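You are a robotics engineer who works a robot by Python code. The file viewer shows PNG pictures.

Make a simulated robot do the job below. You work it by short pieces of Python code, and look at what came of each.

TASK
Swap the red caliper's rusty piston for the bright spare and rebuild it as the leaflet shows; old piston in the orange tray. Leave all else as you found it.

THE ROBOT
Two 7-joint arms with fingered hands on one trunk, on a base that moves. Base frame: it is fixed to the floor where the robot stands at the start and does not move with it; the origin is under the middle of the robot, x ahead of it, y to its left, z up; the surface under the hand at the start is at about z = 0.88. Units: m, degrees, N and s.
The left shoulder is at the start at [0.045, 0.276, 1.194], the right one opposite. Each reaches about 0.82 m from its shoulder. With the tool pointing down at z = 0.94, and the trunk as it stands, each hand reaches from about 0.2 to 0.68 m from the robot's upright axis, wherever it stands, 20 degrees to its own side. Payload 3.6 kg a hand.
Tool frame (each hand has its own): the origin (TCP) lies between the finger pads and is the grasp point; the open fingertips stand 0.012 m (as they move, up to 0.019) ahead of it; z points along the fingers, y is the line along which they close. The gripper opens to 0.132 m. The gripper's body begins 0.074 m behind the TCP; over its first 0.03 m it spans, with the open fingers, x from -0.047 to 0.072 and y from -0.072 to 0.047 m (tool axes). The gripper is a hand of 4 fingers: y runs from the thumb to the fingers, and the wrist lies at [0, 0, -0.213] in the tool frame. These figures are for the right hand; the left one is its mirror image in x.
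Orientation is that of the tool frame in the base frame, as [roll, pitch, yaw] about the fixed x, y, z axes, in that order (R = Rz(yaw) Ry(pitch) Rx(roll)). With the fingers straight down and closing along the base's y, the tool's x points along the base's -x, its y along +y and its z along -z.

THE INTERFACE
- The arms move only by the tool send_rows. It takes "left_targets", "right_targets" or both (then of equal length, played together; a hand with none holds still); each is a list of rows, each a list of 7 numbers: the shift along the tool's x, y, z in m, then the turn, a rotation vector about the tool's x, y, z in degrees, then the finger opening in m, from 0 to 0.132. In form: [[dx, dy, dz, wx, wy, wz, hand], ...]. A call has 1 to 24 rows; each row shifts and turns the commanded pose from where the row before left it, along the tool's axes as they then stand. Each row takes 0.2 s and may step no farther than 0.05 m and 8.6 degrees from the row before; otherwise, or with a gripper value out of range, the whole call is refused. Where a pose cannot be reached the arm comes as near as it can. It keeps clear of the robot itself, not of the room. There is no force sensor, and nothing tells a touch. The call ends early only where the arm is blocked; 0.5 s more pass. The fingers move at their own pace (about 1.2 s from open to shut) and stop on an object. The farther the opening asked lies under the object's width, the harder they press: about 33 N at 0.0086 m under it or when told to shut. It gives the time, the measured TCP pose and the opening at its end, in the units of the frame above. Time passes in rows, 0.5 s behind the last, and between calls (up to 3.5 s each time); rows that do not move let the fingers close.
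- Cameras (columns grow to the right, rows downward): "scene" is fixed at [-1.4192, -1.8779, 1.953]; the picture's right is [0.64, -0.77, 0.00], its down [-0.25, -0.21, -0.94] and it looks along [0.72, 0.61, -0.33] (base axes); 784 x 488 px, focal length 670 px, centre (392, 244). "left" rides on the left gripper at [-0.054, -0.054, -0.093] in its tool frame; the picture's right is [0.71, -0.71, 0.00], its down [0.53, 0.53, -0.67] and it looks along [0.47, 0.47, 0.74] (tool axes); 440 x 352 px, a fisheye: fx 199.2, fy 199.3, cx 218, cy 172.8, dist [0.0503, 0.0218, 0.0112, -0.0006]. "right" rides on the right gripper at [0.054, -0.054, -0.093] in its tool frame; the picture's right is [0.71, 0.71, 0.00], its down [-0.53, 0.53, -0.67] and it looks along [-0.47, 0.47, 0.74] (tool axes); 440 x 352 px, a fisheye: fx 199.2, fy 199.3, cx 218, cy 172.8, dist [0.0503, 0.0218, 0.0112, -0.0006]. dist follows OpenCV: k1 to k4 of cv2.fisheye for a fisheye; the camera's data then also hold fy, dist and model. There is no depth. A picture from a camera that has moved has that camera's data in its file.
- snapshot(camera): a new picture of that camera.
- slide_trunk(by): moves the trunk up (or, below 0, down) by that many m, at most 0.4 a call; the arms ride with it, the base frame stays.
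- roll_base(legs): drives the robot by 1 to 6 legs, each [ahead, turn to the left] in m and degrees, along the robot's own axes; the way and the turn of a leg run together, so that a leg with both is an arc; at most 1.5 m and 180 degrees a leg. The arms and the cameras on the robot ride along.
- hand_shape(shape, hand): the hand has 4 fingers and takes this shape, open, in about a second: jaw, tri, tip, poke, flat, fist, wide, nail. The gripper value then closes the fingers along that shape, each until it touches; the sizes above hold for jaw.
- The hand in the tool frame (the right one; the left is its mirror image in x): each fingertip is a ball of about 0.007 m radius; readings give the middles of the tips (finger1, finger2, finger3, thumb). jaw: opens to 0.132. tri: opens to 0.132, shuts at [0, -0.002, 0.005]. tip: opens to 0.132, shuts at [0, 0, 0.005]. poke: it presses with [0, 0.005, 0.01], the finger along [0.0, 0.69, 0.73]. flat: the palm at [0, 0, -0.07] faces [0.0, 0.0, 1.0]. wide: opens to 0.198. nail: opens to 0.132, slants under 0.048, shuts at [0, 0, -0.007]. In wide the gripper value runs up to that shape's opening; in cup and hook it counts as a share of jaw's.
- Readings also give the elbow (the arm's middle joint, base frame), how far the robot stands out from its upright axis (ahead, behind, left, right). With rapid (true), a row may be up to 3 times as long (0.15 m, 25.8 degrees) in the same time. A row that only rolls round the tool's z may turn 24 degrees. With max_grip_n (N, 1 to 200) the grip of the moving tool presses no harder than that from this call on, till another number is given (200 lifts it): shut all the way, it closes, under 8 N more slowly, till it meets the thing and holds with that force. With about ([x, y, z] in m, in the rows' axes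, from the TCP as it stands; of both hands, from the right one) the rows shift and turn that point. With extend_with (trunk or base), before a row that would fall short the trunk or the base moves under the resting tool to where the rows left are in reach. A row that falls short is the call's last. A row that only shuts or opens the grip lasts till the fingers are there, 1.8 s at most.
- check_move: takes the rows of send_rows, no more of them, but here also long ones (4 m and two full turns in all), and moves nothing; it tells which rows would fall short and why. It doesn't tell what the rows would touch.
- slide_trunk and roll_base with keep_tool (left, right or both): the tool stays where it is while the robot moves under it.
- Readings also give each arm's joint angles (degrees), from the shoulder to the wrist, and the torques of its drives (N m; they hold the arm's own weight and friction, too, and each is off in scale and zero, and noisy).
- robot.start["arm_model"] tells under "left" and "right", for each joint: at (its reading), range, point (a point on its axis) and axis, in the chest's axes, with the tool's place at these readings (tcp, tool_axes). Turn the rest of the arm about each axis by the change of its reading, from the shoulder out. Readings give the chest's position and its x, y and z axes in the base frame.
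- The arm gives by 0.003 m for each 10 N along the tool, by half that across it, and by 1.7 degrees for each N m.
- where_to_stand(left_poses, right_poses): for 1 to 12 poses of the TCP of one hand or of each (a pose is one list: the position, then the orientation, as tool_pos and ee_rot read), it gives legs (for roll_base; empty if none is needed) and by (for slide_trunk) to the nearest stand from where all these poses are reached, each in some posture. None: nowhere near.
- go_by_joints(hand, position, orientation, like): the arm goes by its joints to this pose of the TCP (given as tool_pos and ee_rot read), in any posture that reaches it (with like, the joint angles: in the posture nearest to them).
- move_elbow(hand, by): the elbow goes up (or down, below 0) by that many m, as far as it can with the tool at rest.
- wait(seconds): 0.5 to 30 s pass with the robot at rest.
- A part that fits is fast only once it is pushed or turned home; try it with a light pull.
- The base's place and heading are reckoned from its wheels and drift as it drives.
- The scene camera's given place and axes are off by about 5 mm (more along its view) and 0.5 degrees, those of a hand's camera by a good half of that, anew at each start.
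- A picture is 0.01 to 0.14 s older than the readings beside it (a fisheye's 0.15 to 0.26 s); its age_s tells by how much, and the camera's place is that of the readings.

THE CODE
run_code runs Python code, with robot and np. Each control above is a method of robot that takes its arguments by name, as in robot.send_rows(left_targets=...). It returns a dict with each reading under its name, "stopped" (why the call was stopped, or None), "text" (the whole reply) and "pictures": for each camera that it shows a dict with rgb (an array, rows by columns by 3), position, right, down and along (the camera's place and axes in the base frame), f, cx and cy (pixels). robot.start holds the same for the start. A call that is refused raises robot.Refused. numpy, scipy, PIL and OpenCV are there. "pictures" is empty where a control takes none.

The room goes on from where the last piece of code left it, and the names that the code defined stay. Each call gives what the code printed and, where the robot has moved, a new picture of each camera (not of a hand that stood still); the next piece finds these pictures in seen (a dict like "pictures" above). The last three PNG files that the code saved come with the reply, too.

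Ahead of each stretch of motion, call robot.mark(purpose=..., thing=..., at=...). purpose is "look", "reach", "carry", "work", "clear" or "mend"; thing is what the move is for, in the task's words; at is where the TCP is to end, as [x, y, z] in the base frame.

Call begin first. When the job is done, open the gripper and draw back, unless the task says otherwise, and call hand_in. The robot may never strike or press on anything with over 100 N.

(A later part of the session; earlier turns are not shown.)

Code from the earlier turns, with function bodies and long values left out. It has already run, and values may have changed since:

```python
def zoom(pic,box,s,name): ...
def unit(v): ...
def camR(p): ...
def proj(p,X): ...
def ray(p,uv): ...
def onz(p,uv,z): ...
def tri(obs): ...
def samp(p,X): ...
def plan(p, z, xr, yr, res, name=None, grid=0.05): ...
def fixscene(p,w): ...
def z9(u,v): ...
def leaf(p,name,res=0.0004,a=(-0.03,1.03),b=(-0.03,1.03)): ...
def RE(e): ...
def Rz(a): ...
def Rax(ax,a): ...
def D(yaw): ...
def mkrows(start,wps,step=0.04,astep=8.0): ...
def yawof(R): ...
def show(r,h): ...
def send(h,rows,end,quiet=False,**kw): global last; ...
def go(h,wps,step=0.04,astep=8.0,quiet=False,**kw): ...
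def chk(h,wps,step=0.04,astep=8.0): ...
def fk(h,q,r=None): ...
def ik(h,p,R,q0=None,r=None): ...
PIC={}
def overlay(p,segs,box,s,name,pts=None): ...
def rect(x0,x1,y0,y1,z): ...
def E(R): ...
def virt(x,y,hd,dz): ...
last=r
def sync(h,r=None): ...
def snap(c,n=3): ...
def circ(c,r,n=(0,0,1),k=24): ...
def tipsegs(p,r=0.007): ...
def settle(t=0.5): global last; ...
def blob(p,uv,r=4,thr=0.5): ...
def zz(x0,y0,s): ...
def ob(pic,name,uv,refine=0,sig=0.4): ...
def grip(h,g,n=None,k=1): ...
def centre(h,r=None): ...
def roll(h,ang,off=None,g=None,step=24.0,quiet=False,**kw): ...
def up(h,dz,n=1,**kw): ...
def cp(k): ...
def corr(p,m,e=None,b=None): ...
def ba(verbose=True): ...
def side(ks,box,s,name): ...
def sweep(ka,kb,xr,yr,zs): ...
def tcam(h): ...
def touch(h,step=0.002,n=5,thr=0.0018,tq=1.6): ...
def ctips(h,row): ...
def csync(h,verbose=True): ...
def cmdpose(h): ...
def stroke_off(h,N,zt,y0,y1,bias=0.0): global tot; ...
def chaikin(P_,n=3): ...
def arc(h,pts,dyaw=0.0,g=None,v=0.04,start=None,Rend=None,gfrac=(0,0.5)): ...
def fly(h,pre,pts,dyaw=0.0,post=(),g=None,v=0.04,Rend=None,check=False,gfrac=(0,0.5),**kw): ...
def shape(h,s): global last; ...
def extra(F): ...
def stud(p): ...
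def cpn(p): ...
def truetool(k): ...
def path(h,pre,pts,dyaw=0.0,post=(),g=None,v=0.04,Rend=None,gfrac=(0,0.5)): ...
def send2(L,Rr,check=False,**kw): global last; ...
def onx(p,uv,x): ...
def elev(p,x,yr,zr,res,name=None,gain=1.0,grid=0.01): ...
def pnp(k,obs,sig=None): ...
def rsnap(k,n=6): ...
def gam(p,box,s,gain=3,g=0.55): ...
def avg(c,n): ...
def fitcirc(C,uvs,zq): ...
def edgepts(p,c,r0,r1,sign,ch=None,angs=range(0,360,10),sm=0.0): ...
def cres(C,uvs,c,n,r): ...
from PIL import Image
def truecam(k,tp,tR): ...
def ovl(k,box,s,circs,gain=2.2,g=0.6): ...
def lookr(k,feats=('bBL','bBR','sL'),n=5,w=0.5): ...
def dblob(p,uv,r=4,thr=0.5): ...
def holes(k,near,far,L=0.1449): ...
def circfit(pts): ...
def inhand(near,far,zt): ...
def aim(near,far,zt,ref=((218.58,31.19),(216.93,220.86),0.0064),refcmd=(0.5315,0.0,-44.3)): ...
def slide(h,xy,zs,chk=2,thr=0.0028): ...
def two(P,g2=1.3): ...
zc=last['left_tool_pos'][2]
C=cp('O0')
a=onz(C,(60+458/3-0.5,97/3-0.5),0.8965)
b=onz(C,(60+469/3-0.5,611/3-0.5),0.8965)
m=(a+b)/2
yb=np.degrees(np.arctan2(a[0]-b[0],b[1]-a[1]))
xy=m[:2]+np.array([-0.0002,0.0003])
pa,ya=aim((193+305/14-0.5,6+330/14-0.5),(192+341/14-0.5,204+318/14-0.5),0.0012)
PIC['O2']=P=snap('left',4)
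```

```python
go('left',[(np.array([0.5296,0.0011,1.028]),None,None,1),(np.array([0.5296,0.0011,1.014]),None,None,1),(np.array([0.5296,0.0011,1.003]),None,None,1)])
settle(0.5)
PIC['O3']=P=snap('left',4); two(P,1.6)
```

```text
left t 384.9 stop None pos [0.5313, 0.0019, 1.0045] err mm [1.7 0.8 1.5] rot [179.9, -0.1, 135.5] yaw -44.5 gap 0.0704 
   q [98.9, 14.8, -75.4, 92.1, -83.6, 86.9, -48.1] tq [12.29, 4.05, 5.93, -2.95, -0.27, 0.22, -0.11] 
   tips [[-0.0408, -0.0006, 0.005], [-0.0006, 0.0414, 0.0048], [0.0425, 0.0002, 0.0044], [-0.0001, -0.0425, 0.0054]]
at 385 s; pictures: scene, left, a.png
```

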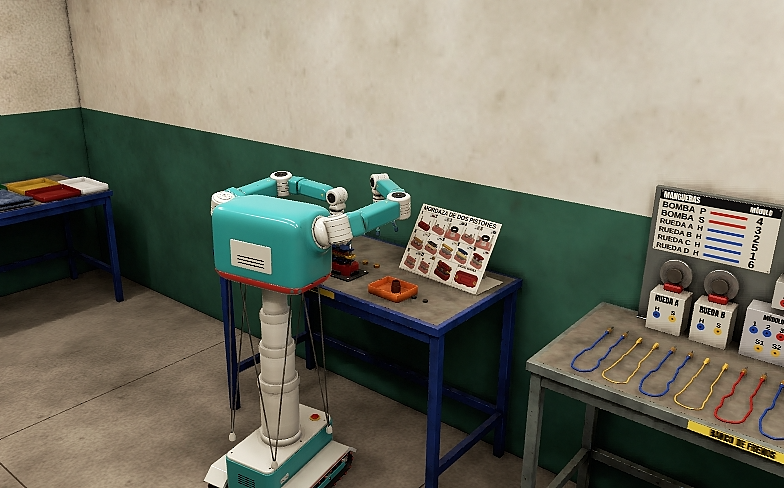

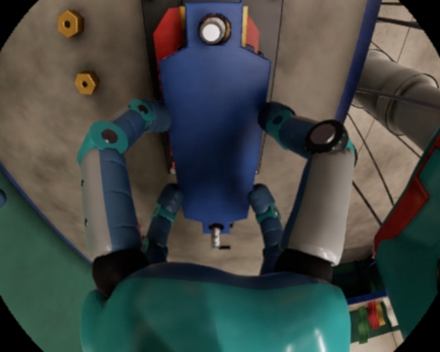

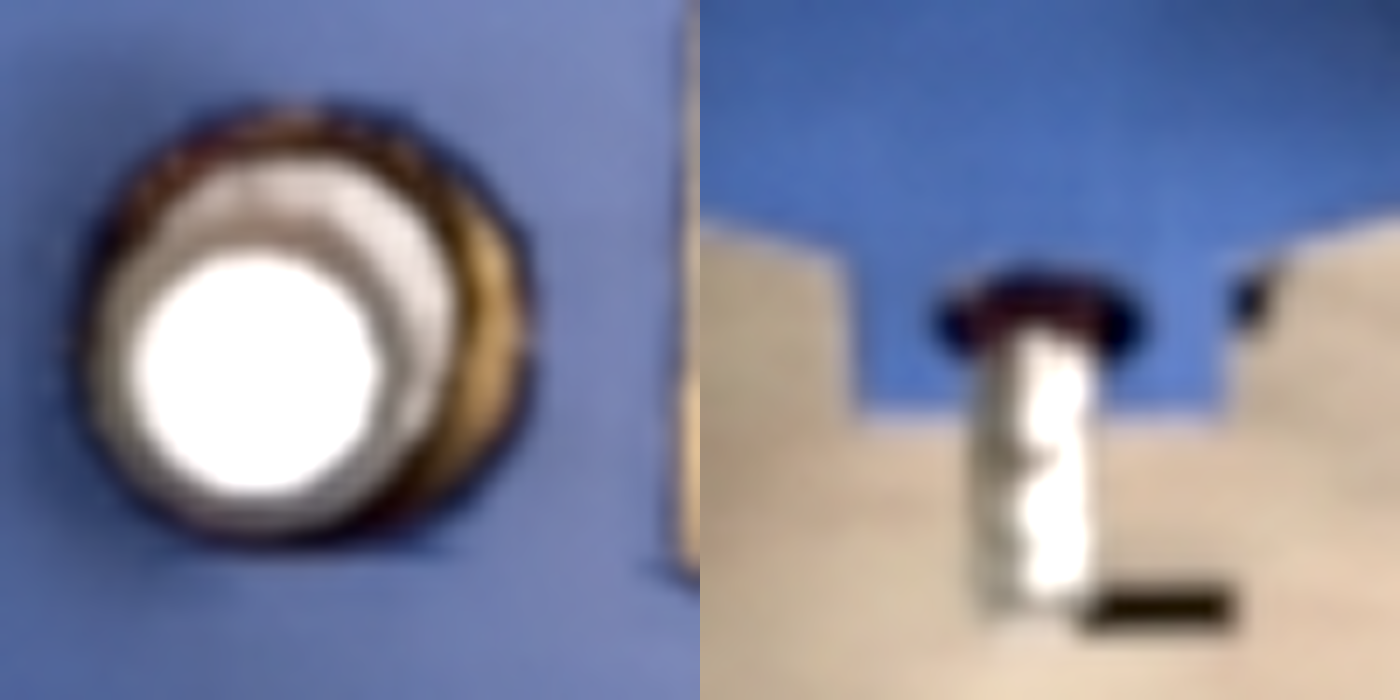

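```python
go('left',[(np.array([0.5304,0.0010,1.0005]),None,None,1),(np.array([0.5304,0.0010,0.996]),None,None,1),(np.array([0.5304,0.0010,0.992]),None,None,1)])
settle(0.5)
PIC['O4']=P=snap('left',4); PIC['O4r']=snap('right',4); two(P,1.6)
Image.fromarray(np.vstack([gam(PIC[k],(140,210,290,280),8,2,0.7) for k in ('O4r','i1r')])).save('b.png')
```

```text
left t 386.2 stop None pos [0.5322, 0.0011, 0.9928] err mm [1.8 0.1 0.8] rot [179.8, -0.1, 135.5] yaw -44.5 gap 0.0703 
   q [98.1, 14.2, -76.4, 91.7, -84.6, 86.1, -48.3] tq [12.78, 3.57, 6.21, -2.98, -0.46, 0.17, -0.08] 
   tips [[-0.0408, -0.0006, 0.005], [-0.0006, 0.0414, 0.0048], [0.0425, 0.0002, 0.0044], [-0.0001, -0.0425, 0.0054]]
at 387 s; pictures: scene, left, a.png, b.png
```

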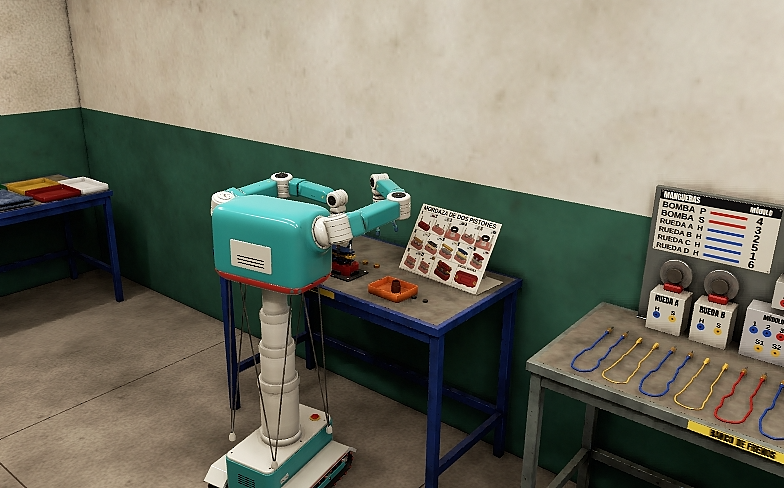

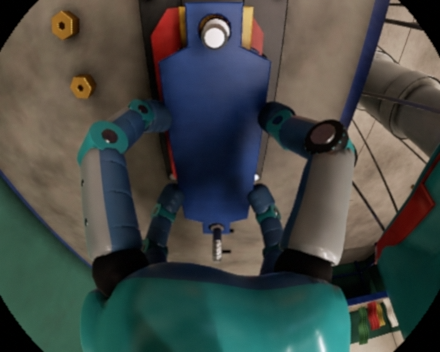

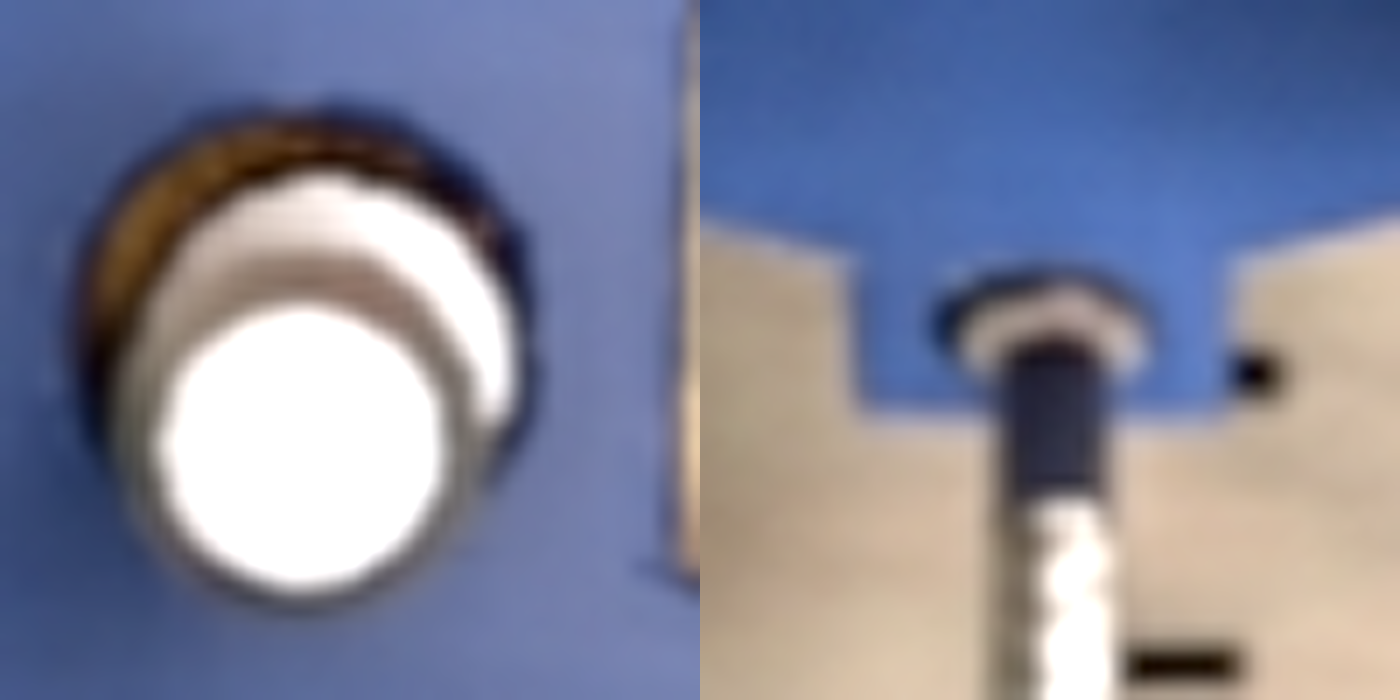

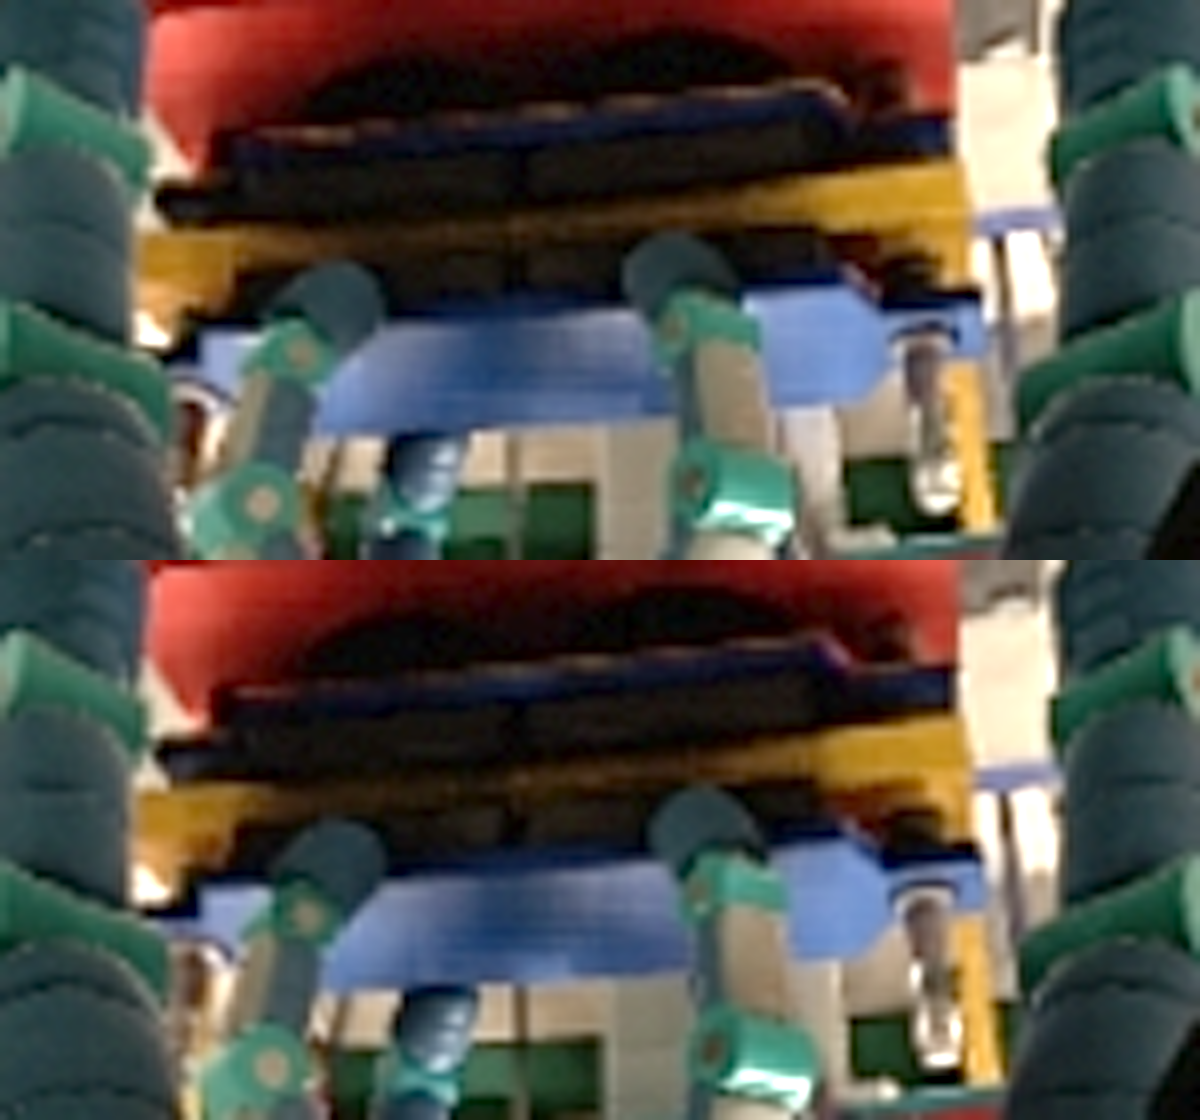

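```python
go('left',[(np.array([0.5301,0.0015,0.9885]),None,None,1)])
zc=last['left_tool_pos'][2]
robot.mark(purpose="clear", thing="outer pad", at=[0.5303,0.0015,1.05])
go('left',[(np.array([0.5303,0.0015,max(zc,0.991)]),None,0.086,1),(None,None,0.086,2),(np.array([0.5303,0.0015,1.008]),None,0.086,1),(np.array([0.5303,0.0015,1.035]),None,0.084,1)],quiet=True)
robot.mark(purpose="reach", thing="red bridge", at=[0.725,0.29,0.939])
fly('left',[],[(0.5303,0.0015,1.065),(0.60,0.17,1.07),(0.725,0.29,1.03),(0.725,0.29,0.968)],0,g=0.066,Rend=D(-45),v=0.045,gfrac=(0.1,0.4))
settle(0.5)
PIC['G0']=P=snap('left',4); PIC['G0r']=snap('right',4)
zoom(P,(60,0,380,290),3,'a.png')
Image.fromarray(np.vstack([gam(PIC[k],(140,210,290,280),8,2,0.7) for k in ('G0r','i1r')])).save('b.png')
```

```text
left t 387.4 stop None pos [0.5313, 0.001, 0.9923] err mm [ 1.2 -0.5  3.8] rot [179.8, 0.0, 135.5] yaw -44.5 gap 0.0703 
   q [97.9, 14.2, -76.5, 91.8, -84.8, 85.9, -48.2] tq [10.86, 2.69, 4.07, -2.37, -0.08, 0.38, -0.08] 
   tips [[-0.0408, -0.0006, 0.005], [-0.0006, 0.0414, 0.0048], [0.0425, 0.0002, 0.0044], [-0.0001, -0.0425, 0.0054]]
left t 392.0 stop None pos [0.7268, 0.2898, 0.9683] err mm [ 1.8 -0.2  0.3] rot [-179.9, -0.1, 135.0] yaw -45.0 gap 0.067 
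   q [86.3, 34.2, -75.0, 57.2, -88.1, 87.9, -105.4] tq [15.47, 2.97, 3.89, -2.11, -0.07, 0.4, -0.01] 
   tips [[-0.0401, -0.0005, 0.0046], [0.0001, 0.0388, 0.0045], [0.0395, -0.0004, 0.0051], [-0.0003, -0.0407, 0.0059]]
at 393 s; pictures: scene, left, a.png, b.png
```

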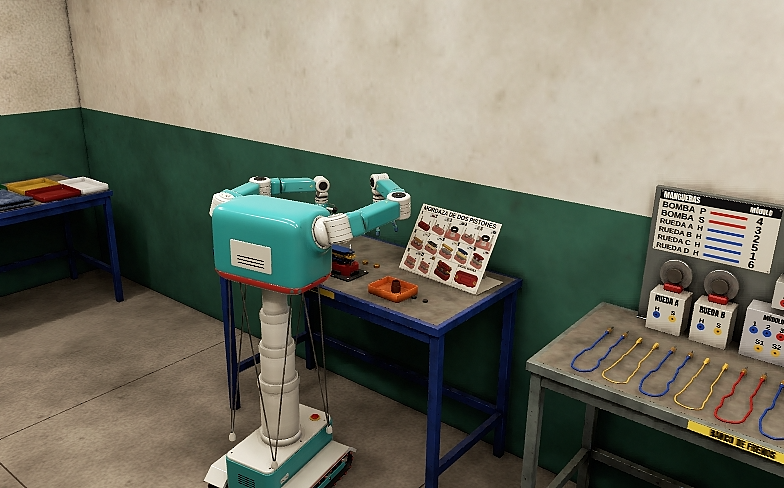

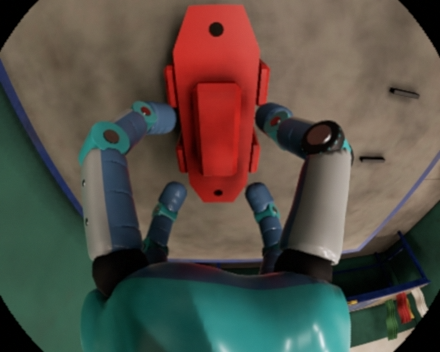

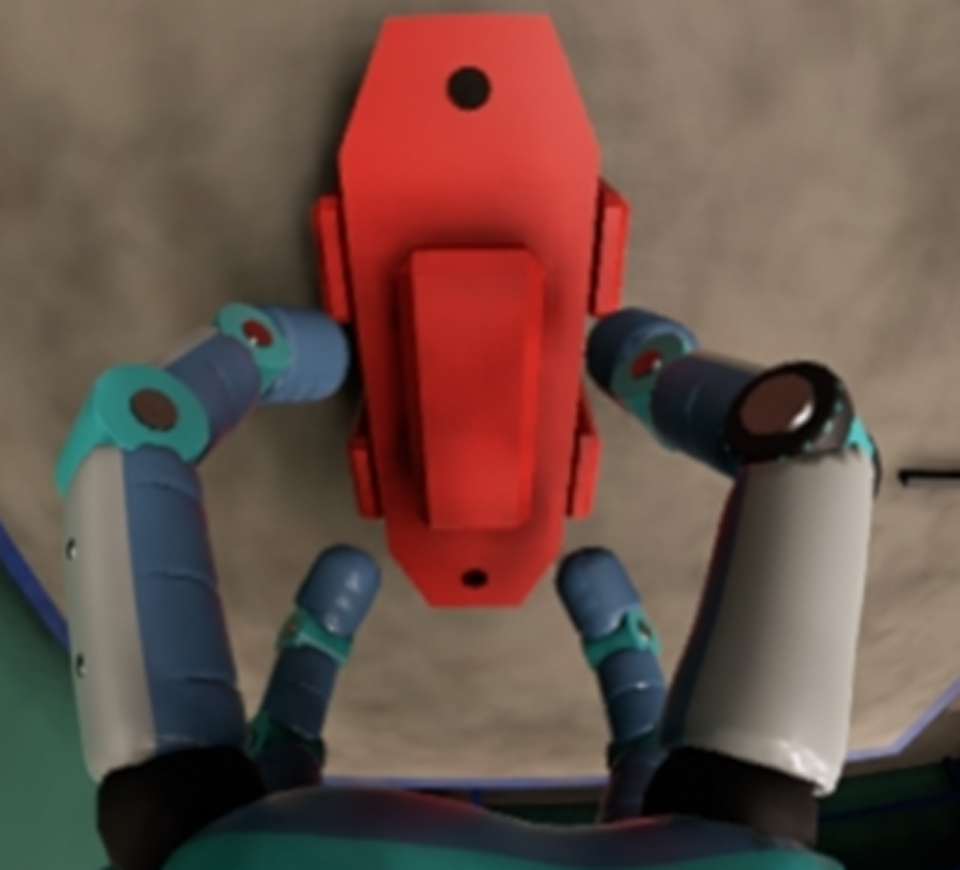

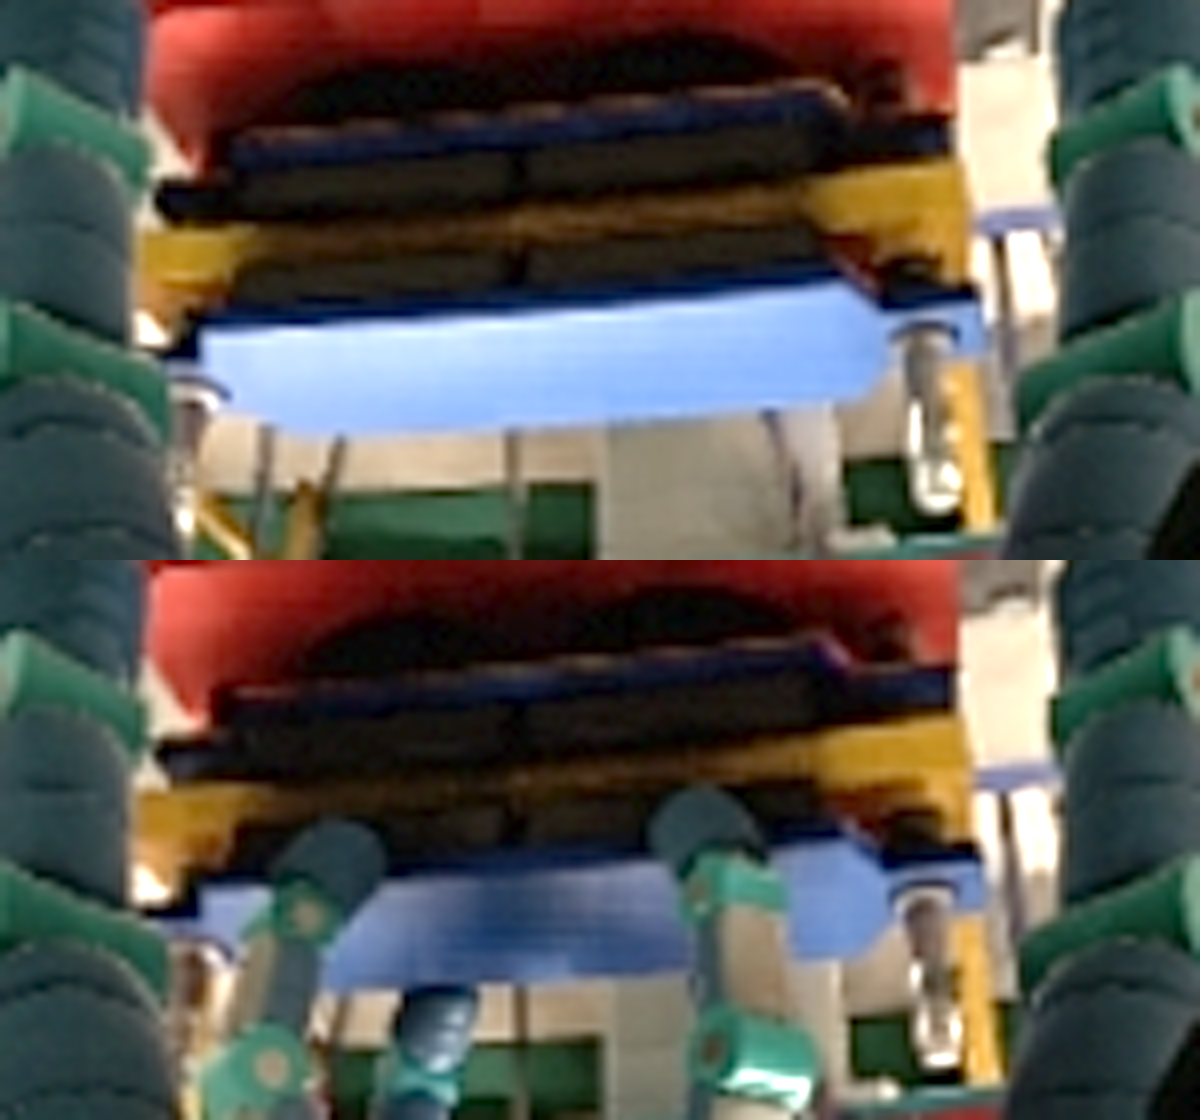

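```python
C=cp('G0')
a=onz(C,(60+469/3-0.5,88/3-0.5),0.924); b=onz(C,(60+474/3-0.5,578/3-0.5),0.924)
m=(a+b)/2; yb=np.degrees(np.arctan2(a[0]-b[0],b[1]-a[1])); print(a,b,m,yb)
xy=m[:2]+np.array([-0.0012,0.0])
go('left',[(np.r_[xy,0.951],D(-45+yb),0.062,1),(np.r_[xy,0.9392],None,0.058,1)],quiet=True)
grip('left',0.0,25)
robot.mark(purpose="carry", thing="red bridge", at=[0.531,0.0,1.021])
go('left',[(np.r_[xy,0.946],None,None,1),(np.r_[xy,0.968],None,None,1)])
PIC['G1']=P=snap('left',4); two(P,1.3)
```

```text
[0.72508341 0.21762917 0.924     ] [0.72476711 0.36596545 0.924     ] [0.72492526 0.29179731 0.924     ] 0.12217378433208655
left t 395.4 stop None pos [0.7239, 0.2923, 0.9389] err mm [ 0.2  0.5 -0.3] rot [-179.9, -0.2, 134.9] yaw -45.1 gap 0.0456 
   q [83.8, 33.5, -75.9, 57.2, -89.3, 85.2, -105.6] tq [17.95, 4.62, 5.22, -1.98, -0.14, 0.33, -0.02] 
   tips [[-0.0291, -0.0004, 0.0037], [-0.0003, 0.0278, 0.0035], [0.0264, -0.0003, 0.0039], [0.0, -0.0265, 0.0037]]
left t 396.2 stop None pos [0.7265, 0.2905, 0.9704] err mm [ 2.8 -1.3  2.4] rot [-179.9, -0.1, 134.9] yaw -45.1 gap 0.0456 
   q [86.4, 34.4, -75.0, 57.5, -88.0, 88.0, -105.4] tq [17.42, 4.84, 5.22, -1.87, -0.09, 0.43, -0.06] 
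   tips [[-0.0291, -0.0004, 0.0037], [-0.0003, 0.0278, 0.0035], [0.0264, -0.0003, 0.0039], [0.0, -0.0265, 0.0037]]
at 396 s; pictures: scene, left, a.png
```

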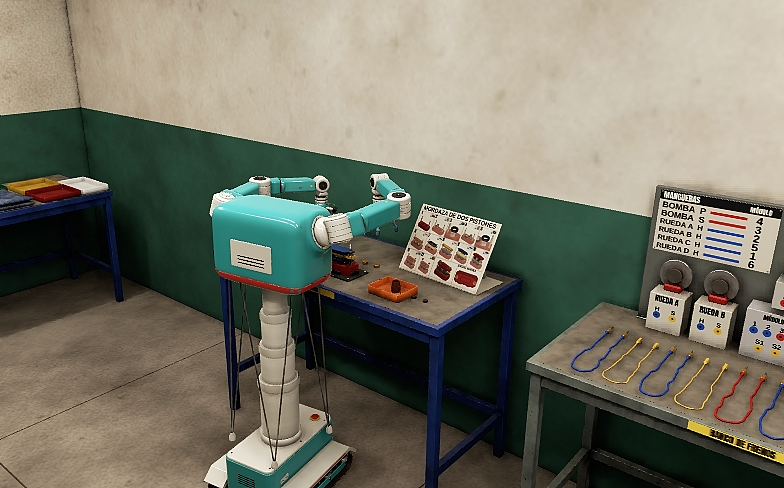

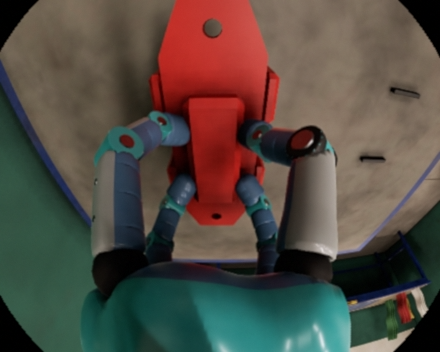

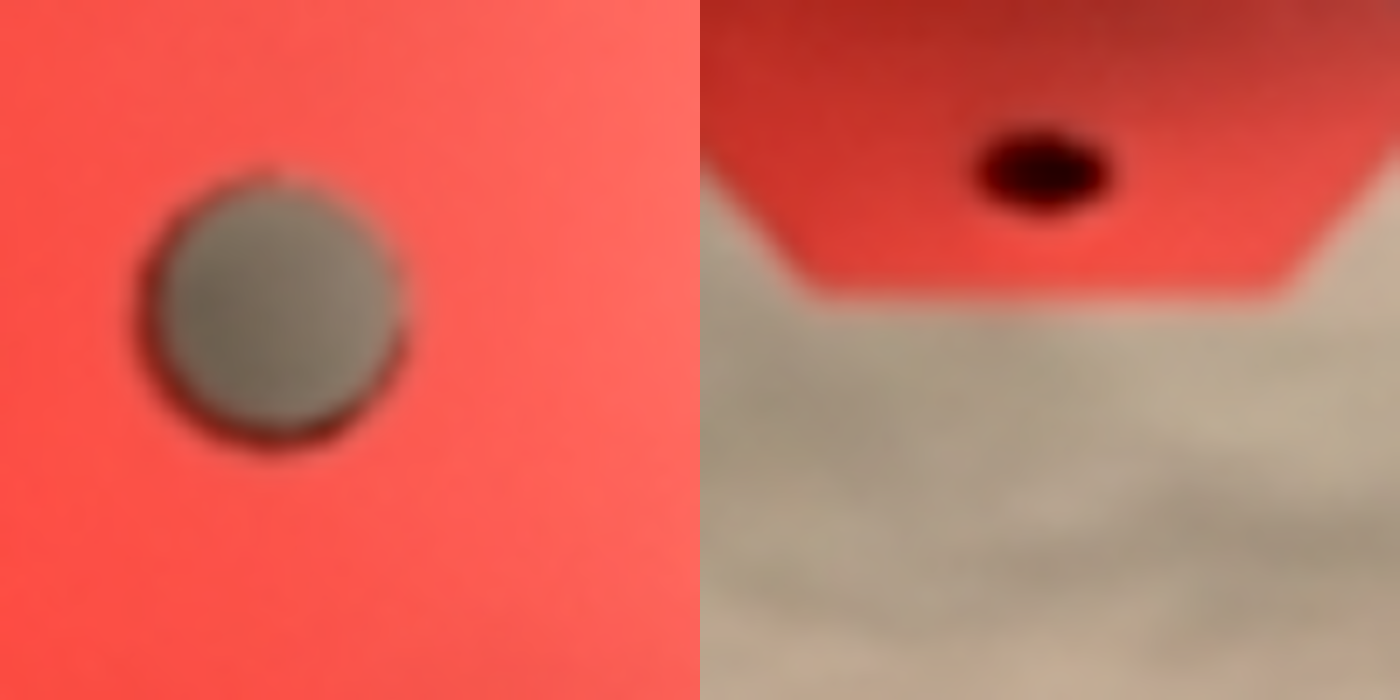

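```python
pa,ya=aim((193+273/14-0.5,6+312/14-0.5),(192+342/14-0.5,204+172/14-0.5),0.013)
pa=pa+np.array([-0.0003,0])
fly('left',[],[(0.724,0.292,1.07),(0.63,0.2,1.115),(pa[0]+0.005,0.03,1.112),(pa[0],pa[1],1.095)],0,post=[(np.array([pa[0],pa[1],1.073]),None,None,1),(np.array([pa[0],pa[1],1.056]),None,None,1)],Rend=D(ya+0.2),v=0.038)
settle(0.5)
PIC['G2']=P=snap('left',4); two(P,1.3); PIC['G2r']=snap('right',4)
Image.fromarray(gam(PIC['G2r'],(140,210,290,300),8,2,0.7)).save('b.png')
```

```text
len 0.1478 cmd [0.5294 0.0014] yaw -45.17
left t 400.9 stop None pos [0.5281, 0.0017, 1.0572] err mm [-1.   0.3  1.2] rot [-179.9, -0.1, 134.9] yaw -45.1 gap 0.0459 
   q [104.6, 16.8, -72.0, 90.8, -77.3, 90.1, -49.8] tq [12.89, 4.94, 6.36, -3.54, -0.19, 0.31, -0.05] 
   tips [[-0.0281, -0.0002, 0.005], [-0.0003, 0.0278, 0.0035], [0.0264, -0.0003, 0.0039], [0.0, -0.0265, 0.0037]]
at 401 s; pictures: scene, left, a.png, b.png
```

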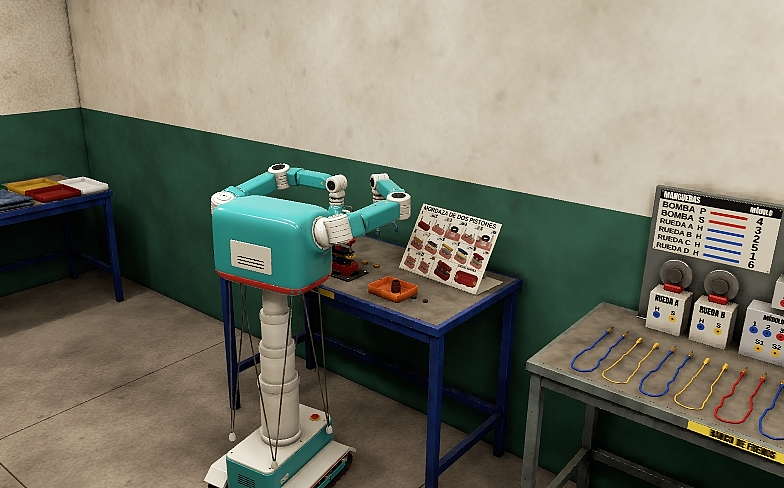

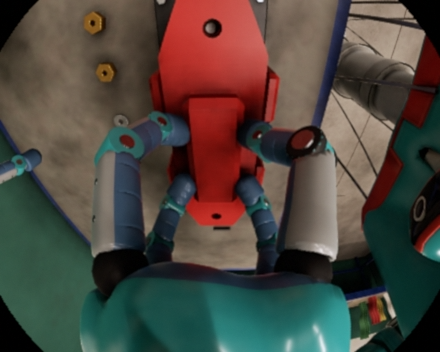

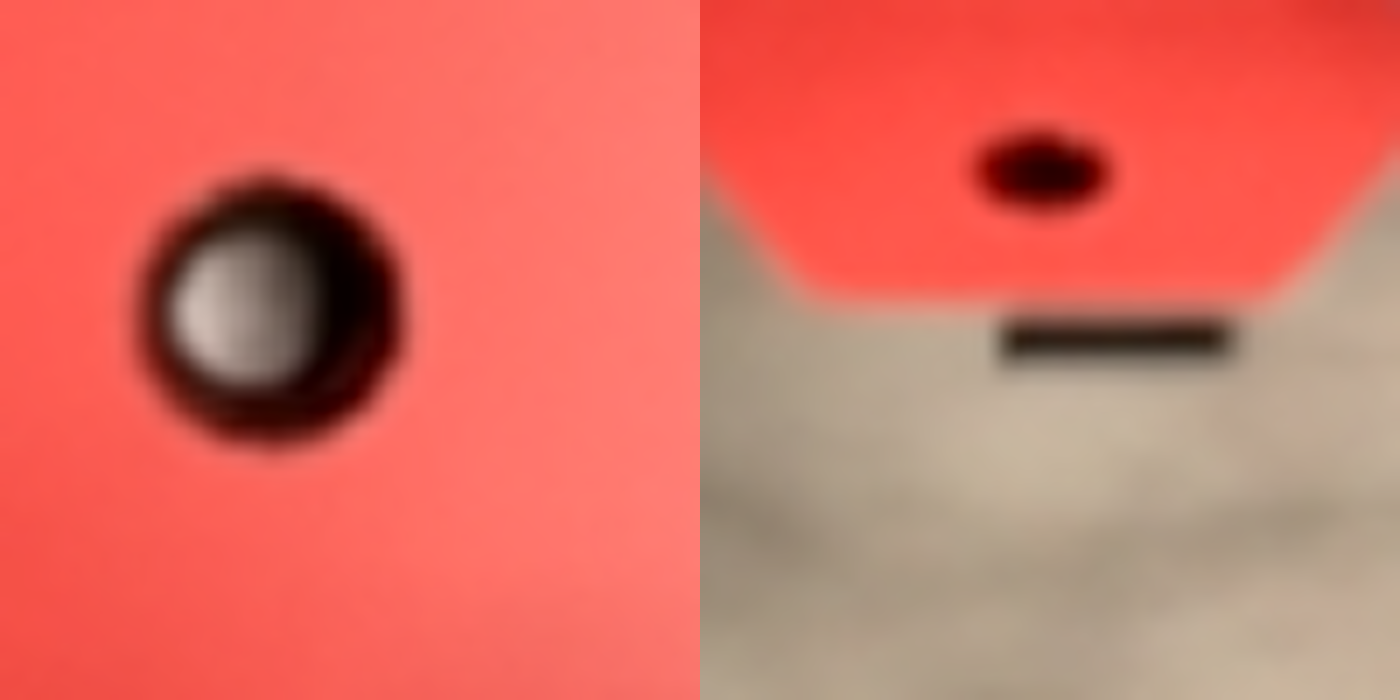

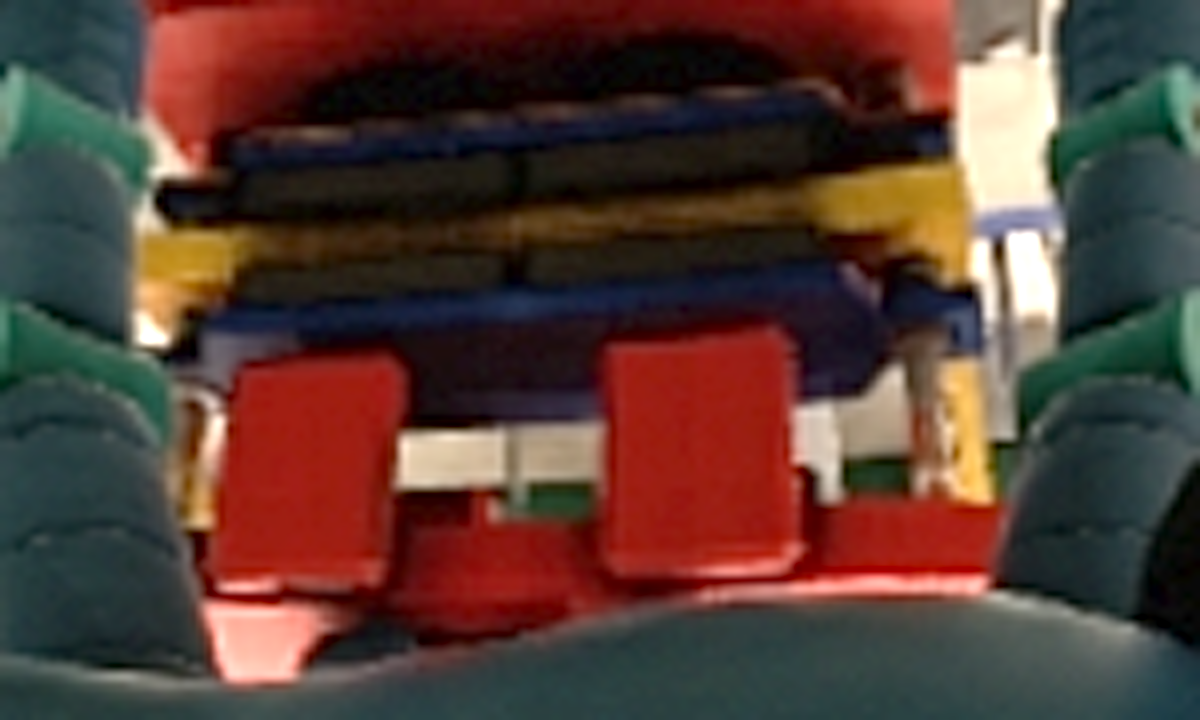

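```python
P=PIC['G2']
obs=[('sR',(193+243/14-0.5,6+307/14-0.5),0.4),('N1',dblob(P,(93,22),3),0.4),('N2',dblob(P,(105.5,72),3),0.4)]
pnp('G2',obs)
holes('G2',(193+273/14-0.5,6+312/14-0.5),(192+342/14-0.5,204+172/14-0.5))
# same method on the pad picture, for which the outcome is known
P=PIC['O3']
obs=[('sR',blob(P,(210.8,32),10,0.8),0.4),('N1',dblob(P,(68,23),3),0.4),('N2',dblob(P,(85,83),3),0.4)]
pnp('O3',obs)
holes('O3',(193+305/14-0.5,6+330/14-0.5),(192+341/14-0.5,204+318/14-0.5))
```

```text
G2 true tool [0.5297 0.002  1.0568] yaw -45.20 z [-4.4e-03 -9.0e-04 -1.0e+00] cmd [0.5291 0.0014 1.056 ] res [ 0.4 -0.1  0.1  0.4 -0.4 -0.8]
plate z 1.0458 near [ 0.5298 -0.0724] far [0.5296 0.0725] need shift mm [1.3 0.4] near only [1.6 0.4] yaw 0.28
O3 true tool [0.5313 0.0019 1.0026] yaw -44.67 z [ 8.0e-04  3.7e-03 -1.0e+00] cmd [0.5291 0.0014 1.056 ] res [ 0.  -0.   0.6  0.2 -0.2 -0.6]
plate z 1.0030 near [ 0.5308 -0.0723] far [0.5306 0.0726] need shift mm [0.3 0.3] near only [0.6 0.3] yaw 0.25
at 401 s; pictures: none, as the robot has not moved
```

```python
go('left',[(np.array([0.5302,0.0015,1.052]),D(-44.85),None,1)])
settle(0.5)
PIC['G3']=P=snap('left',4); two(P,1.3)
```

```text
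left t 402.1 stop None pos [0.5303, 0.0016, 1.0526] err mm [0.1 0.1 0.6] rot [-179.9, -0.2, 134.9] yaw -45.1 gap 0.0453 
   q [104.2, 16.6, -72.3, 90.5, -77.7, 89.9, -50.1] tq [13.01, 4.81, 6.41, -3.18, -0.18, 0.28, -0.05] 
   tips [[-0.0281, -0.0002, 0.005], [-0.0003, 0.0278, 0.0035], [0.0264, -0.0003, 0.0039], [0.0, -0.0265, 0.0037]]
at 403 s; pictures: scene, left, a.png
```

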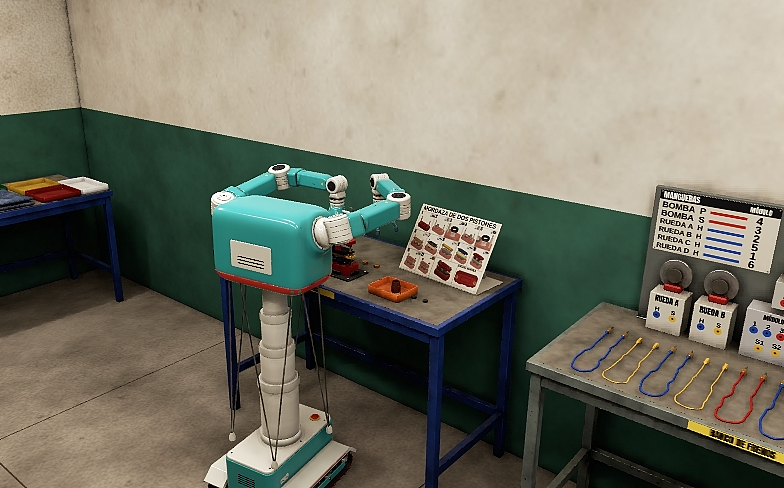

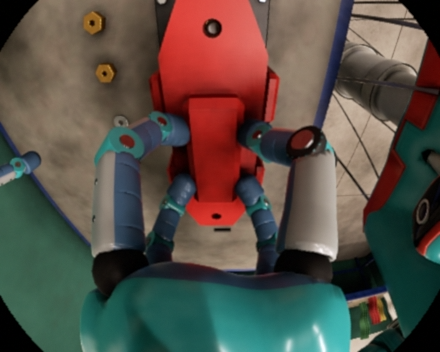

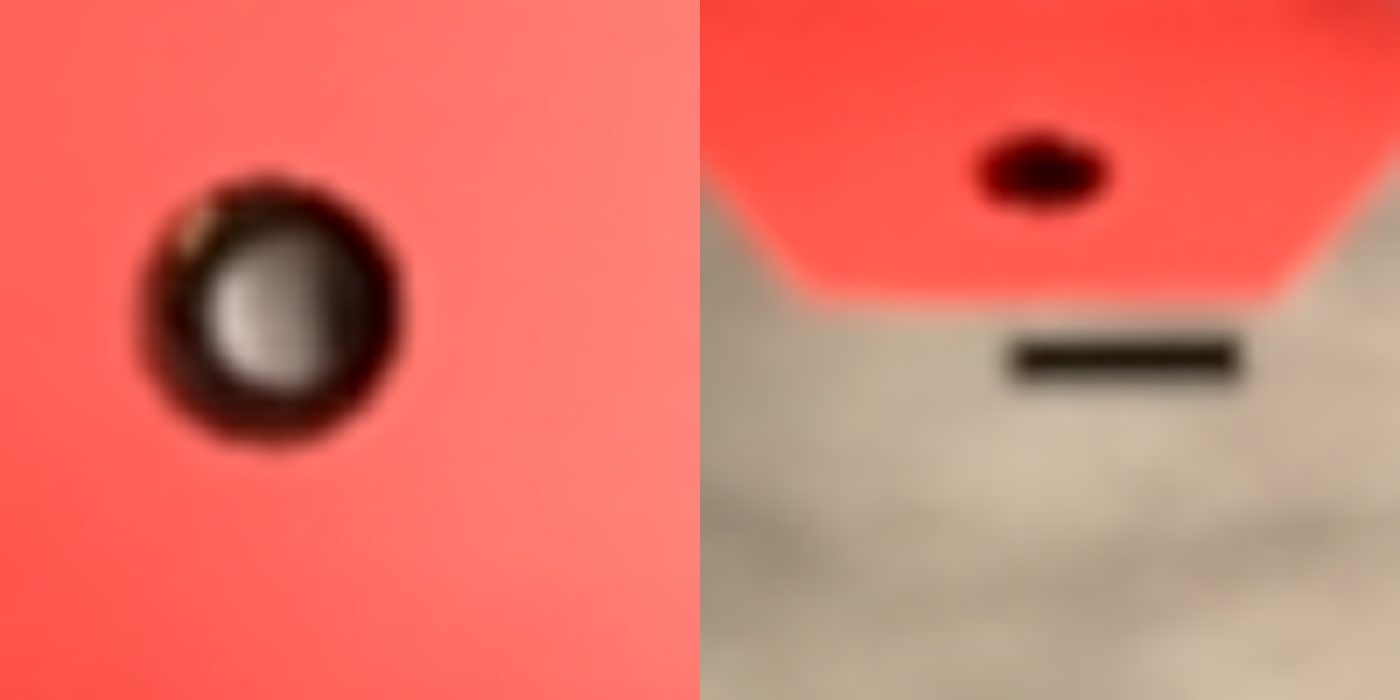

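```python
ok=slide('left',(0.5300,0.0016),[1.048,1.0435,1.036,1.028,1.022],thr=0.0025)
settle(0.5)
PIC['G4']=P=snap('left',4); two(P,1.3); PIC['G4r']=snap('right',4)
Image.fromarray(np.vstack([gam(PIC[k],(140,210,290,290),8,2,0.7) for k in ('G4r','h0r')])).save('b.png')
```

```text
left t 403.5 stop None pos [0.5296, 0.002, 1.0443] err mm [-0.4  0.4  0.8] rot [-179.9, -0.2, 134.9] yaw -45.1 gap 0.0453 
   q [103.5, 16.5, -73.0, 91.2, -78.5, 89.2, -49.6] tq [12.94, 4.19, 6.37, -3.59, -0.17, 0.27, -0.11] 
   tips [[-0.0281, -0.0002, 0.005], [-0.0003, 0.0278, 0.0035], [0.0264, -0.0003, 0.0039], [0.0, -0.0265, 0.0037]]
left t 404.6 stop None pos [0.5304, 0.0008, 1.0221] err mm [ 0.4 -0.8  0.1] rot [-179.9, -0.1, 134.9] yaw -45.1 gap 0.0453 
   q [101.6, 15.9, -74.7, 91.8, -80.5, 87.4, -49.3] tq [12.6, 3.8, 6.14, -3.23, -0.26, 0.21, -0.13] 
   tips [[-0.0281, -0.0002, 0.005], [-0.0003, 0.0278, 0.0035], [0.0264, -0.0003, 0.0039], [0.0, -0.0265, 0.0037]]
at 405 s; pictures: scene, left, a.png, b.png
```

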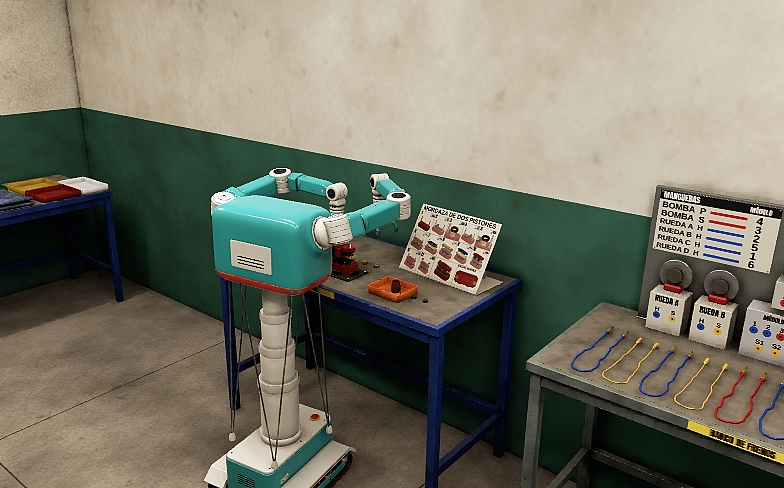

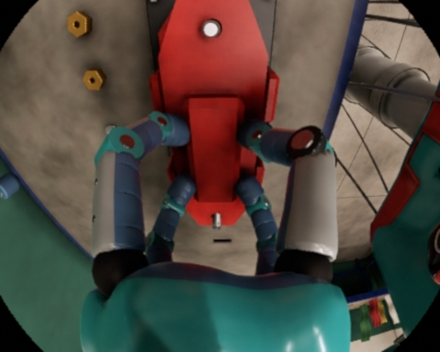

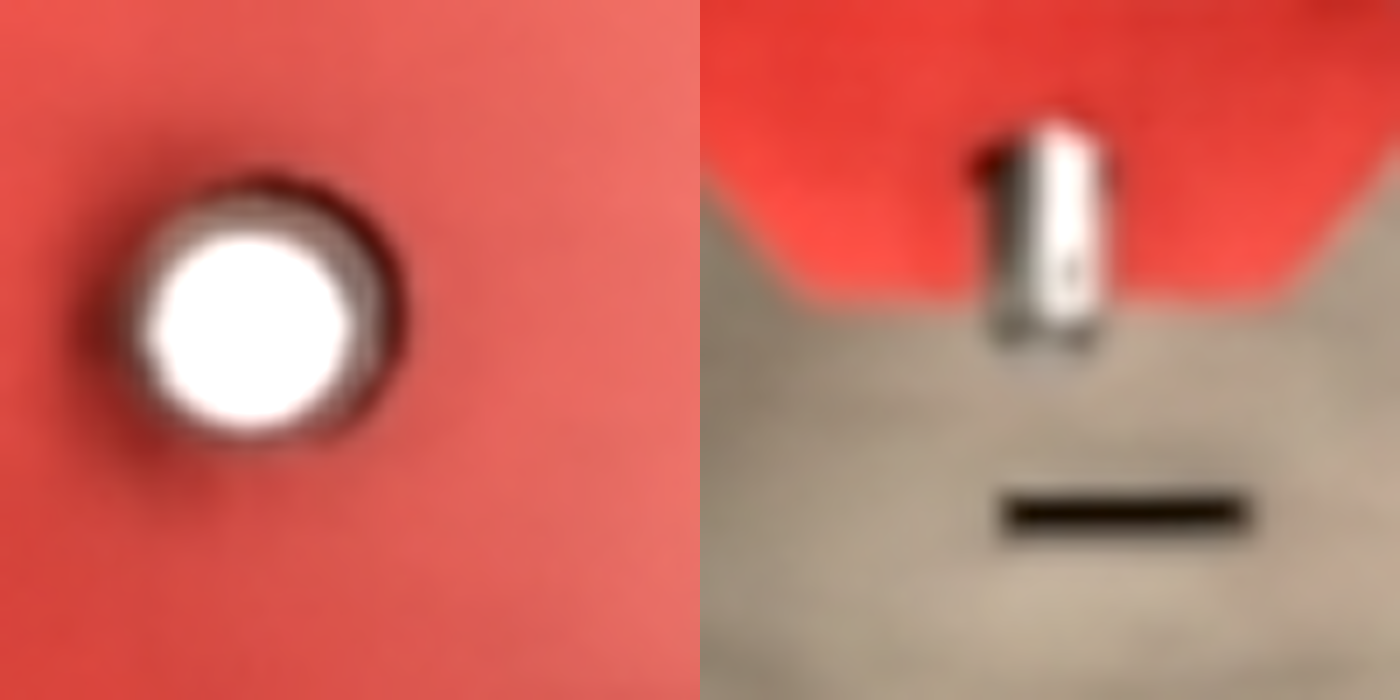

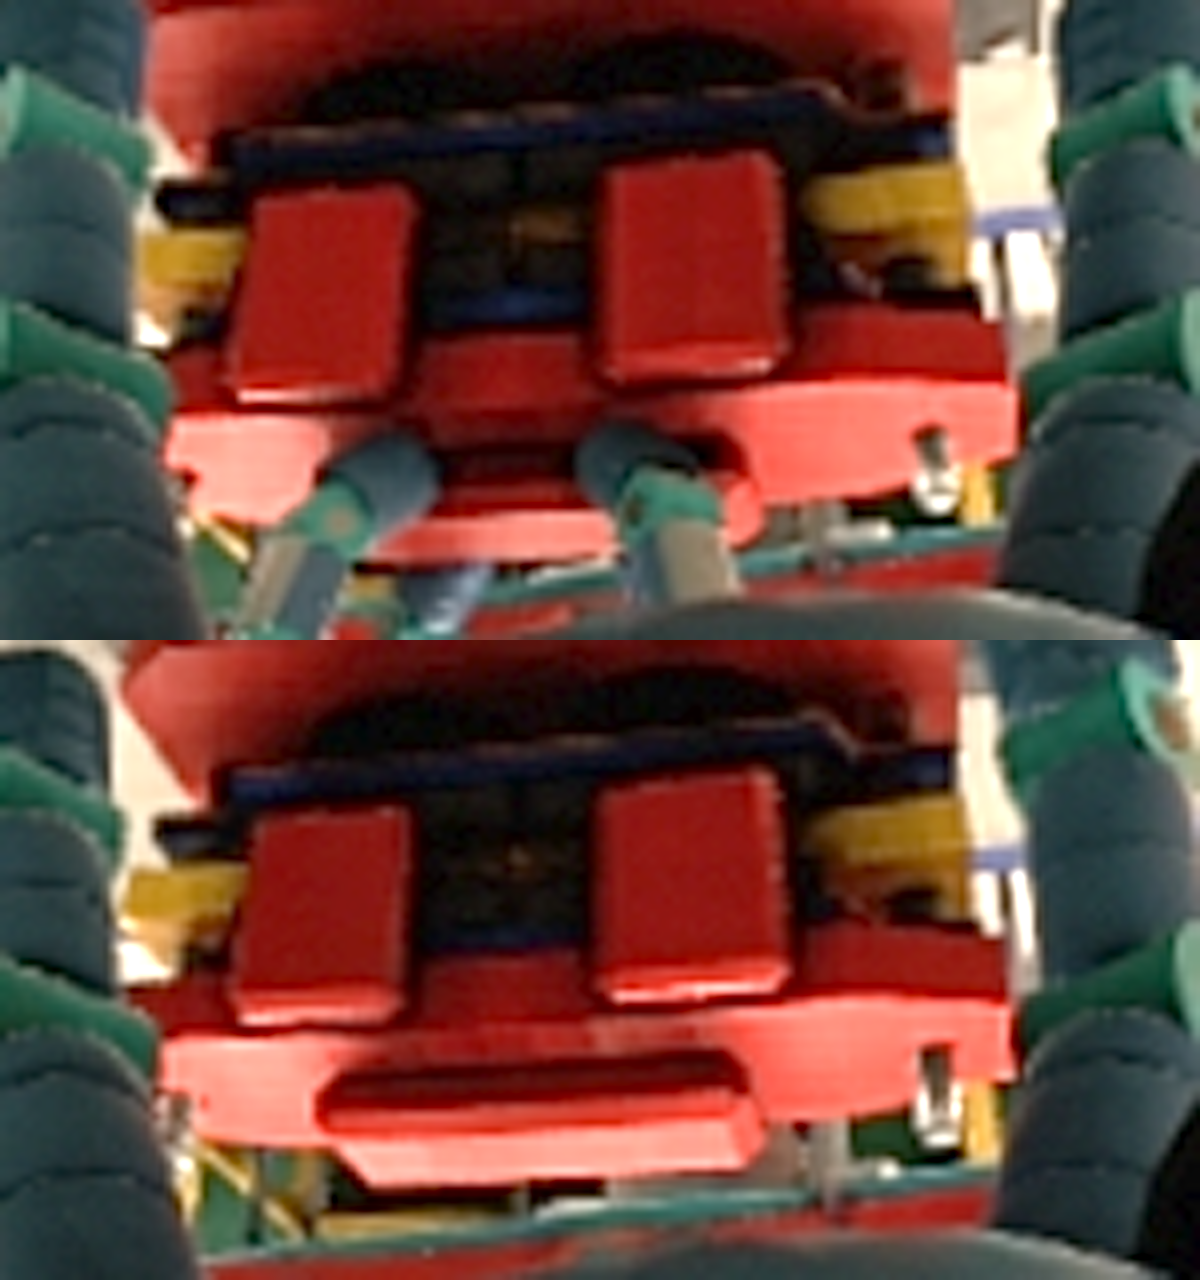

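```python
robot.mark(purpose="work", thing="red bridge", at=[0.5303,0.0015,1.019])
go('left',[(np.array([0.5303,0.0016,1.0185]),None,None,1),(np.array([0.5303,0.0016,1.0145]),None,None,1)])
settle(0.5)
PIC['G5']=P=snap('left',4); two(P,1.3); PIC['G5r']=snap('right',4)
Image.fromarray(np.vstack([gam(PIC[k],(140,210,290,290),8,2,0.7) for k in ('G5r','h0r')])).save('b.png')
```

```text
left t 406.0 stop None pos [0.5313, 0.0017, 1.0186] err mm [1.  0.1 4.1] rot [-180.0, 0.0, 134.9] yaw -45.1 gap 0.0453 
   q [101.3, 15.8, -75.0, 92.0, -80.9, 87.0, -49.1] tq [10.85, 2.7, 3.88, -2.49, -0.09, 0.26, -0.02] 
   tips [[-0.0281, -0.0002, 0.005], [-0.0003, 0.0278, 0.0035], [0.0264, -0.0003, 0.0039], [0.0, -0.0265, 0.0037]]
at 407 s; pictures: scene, left, a.png, b.png
```

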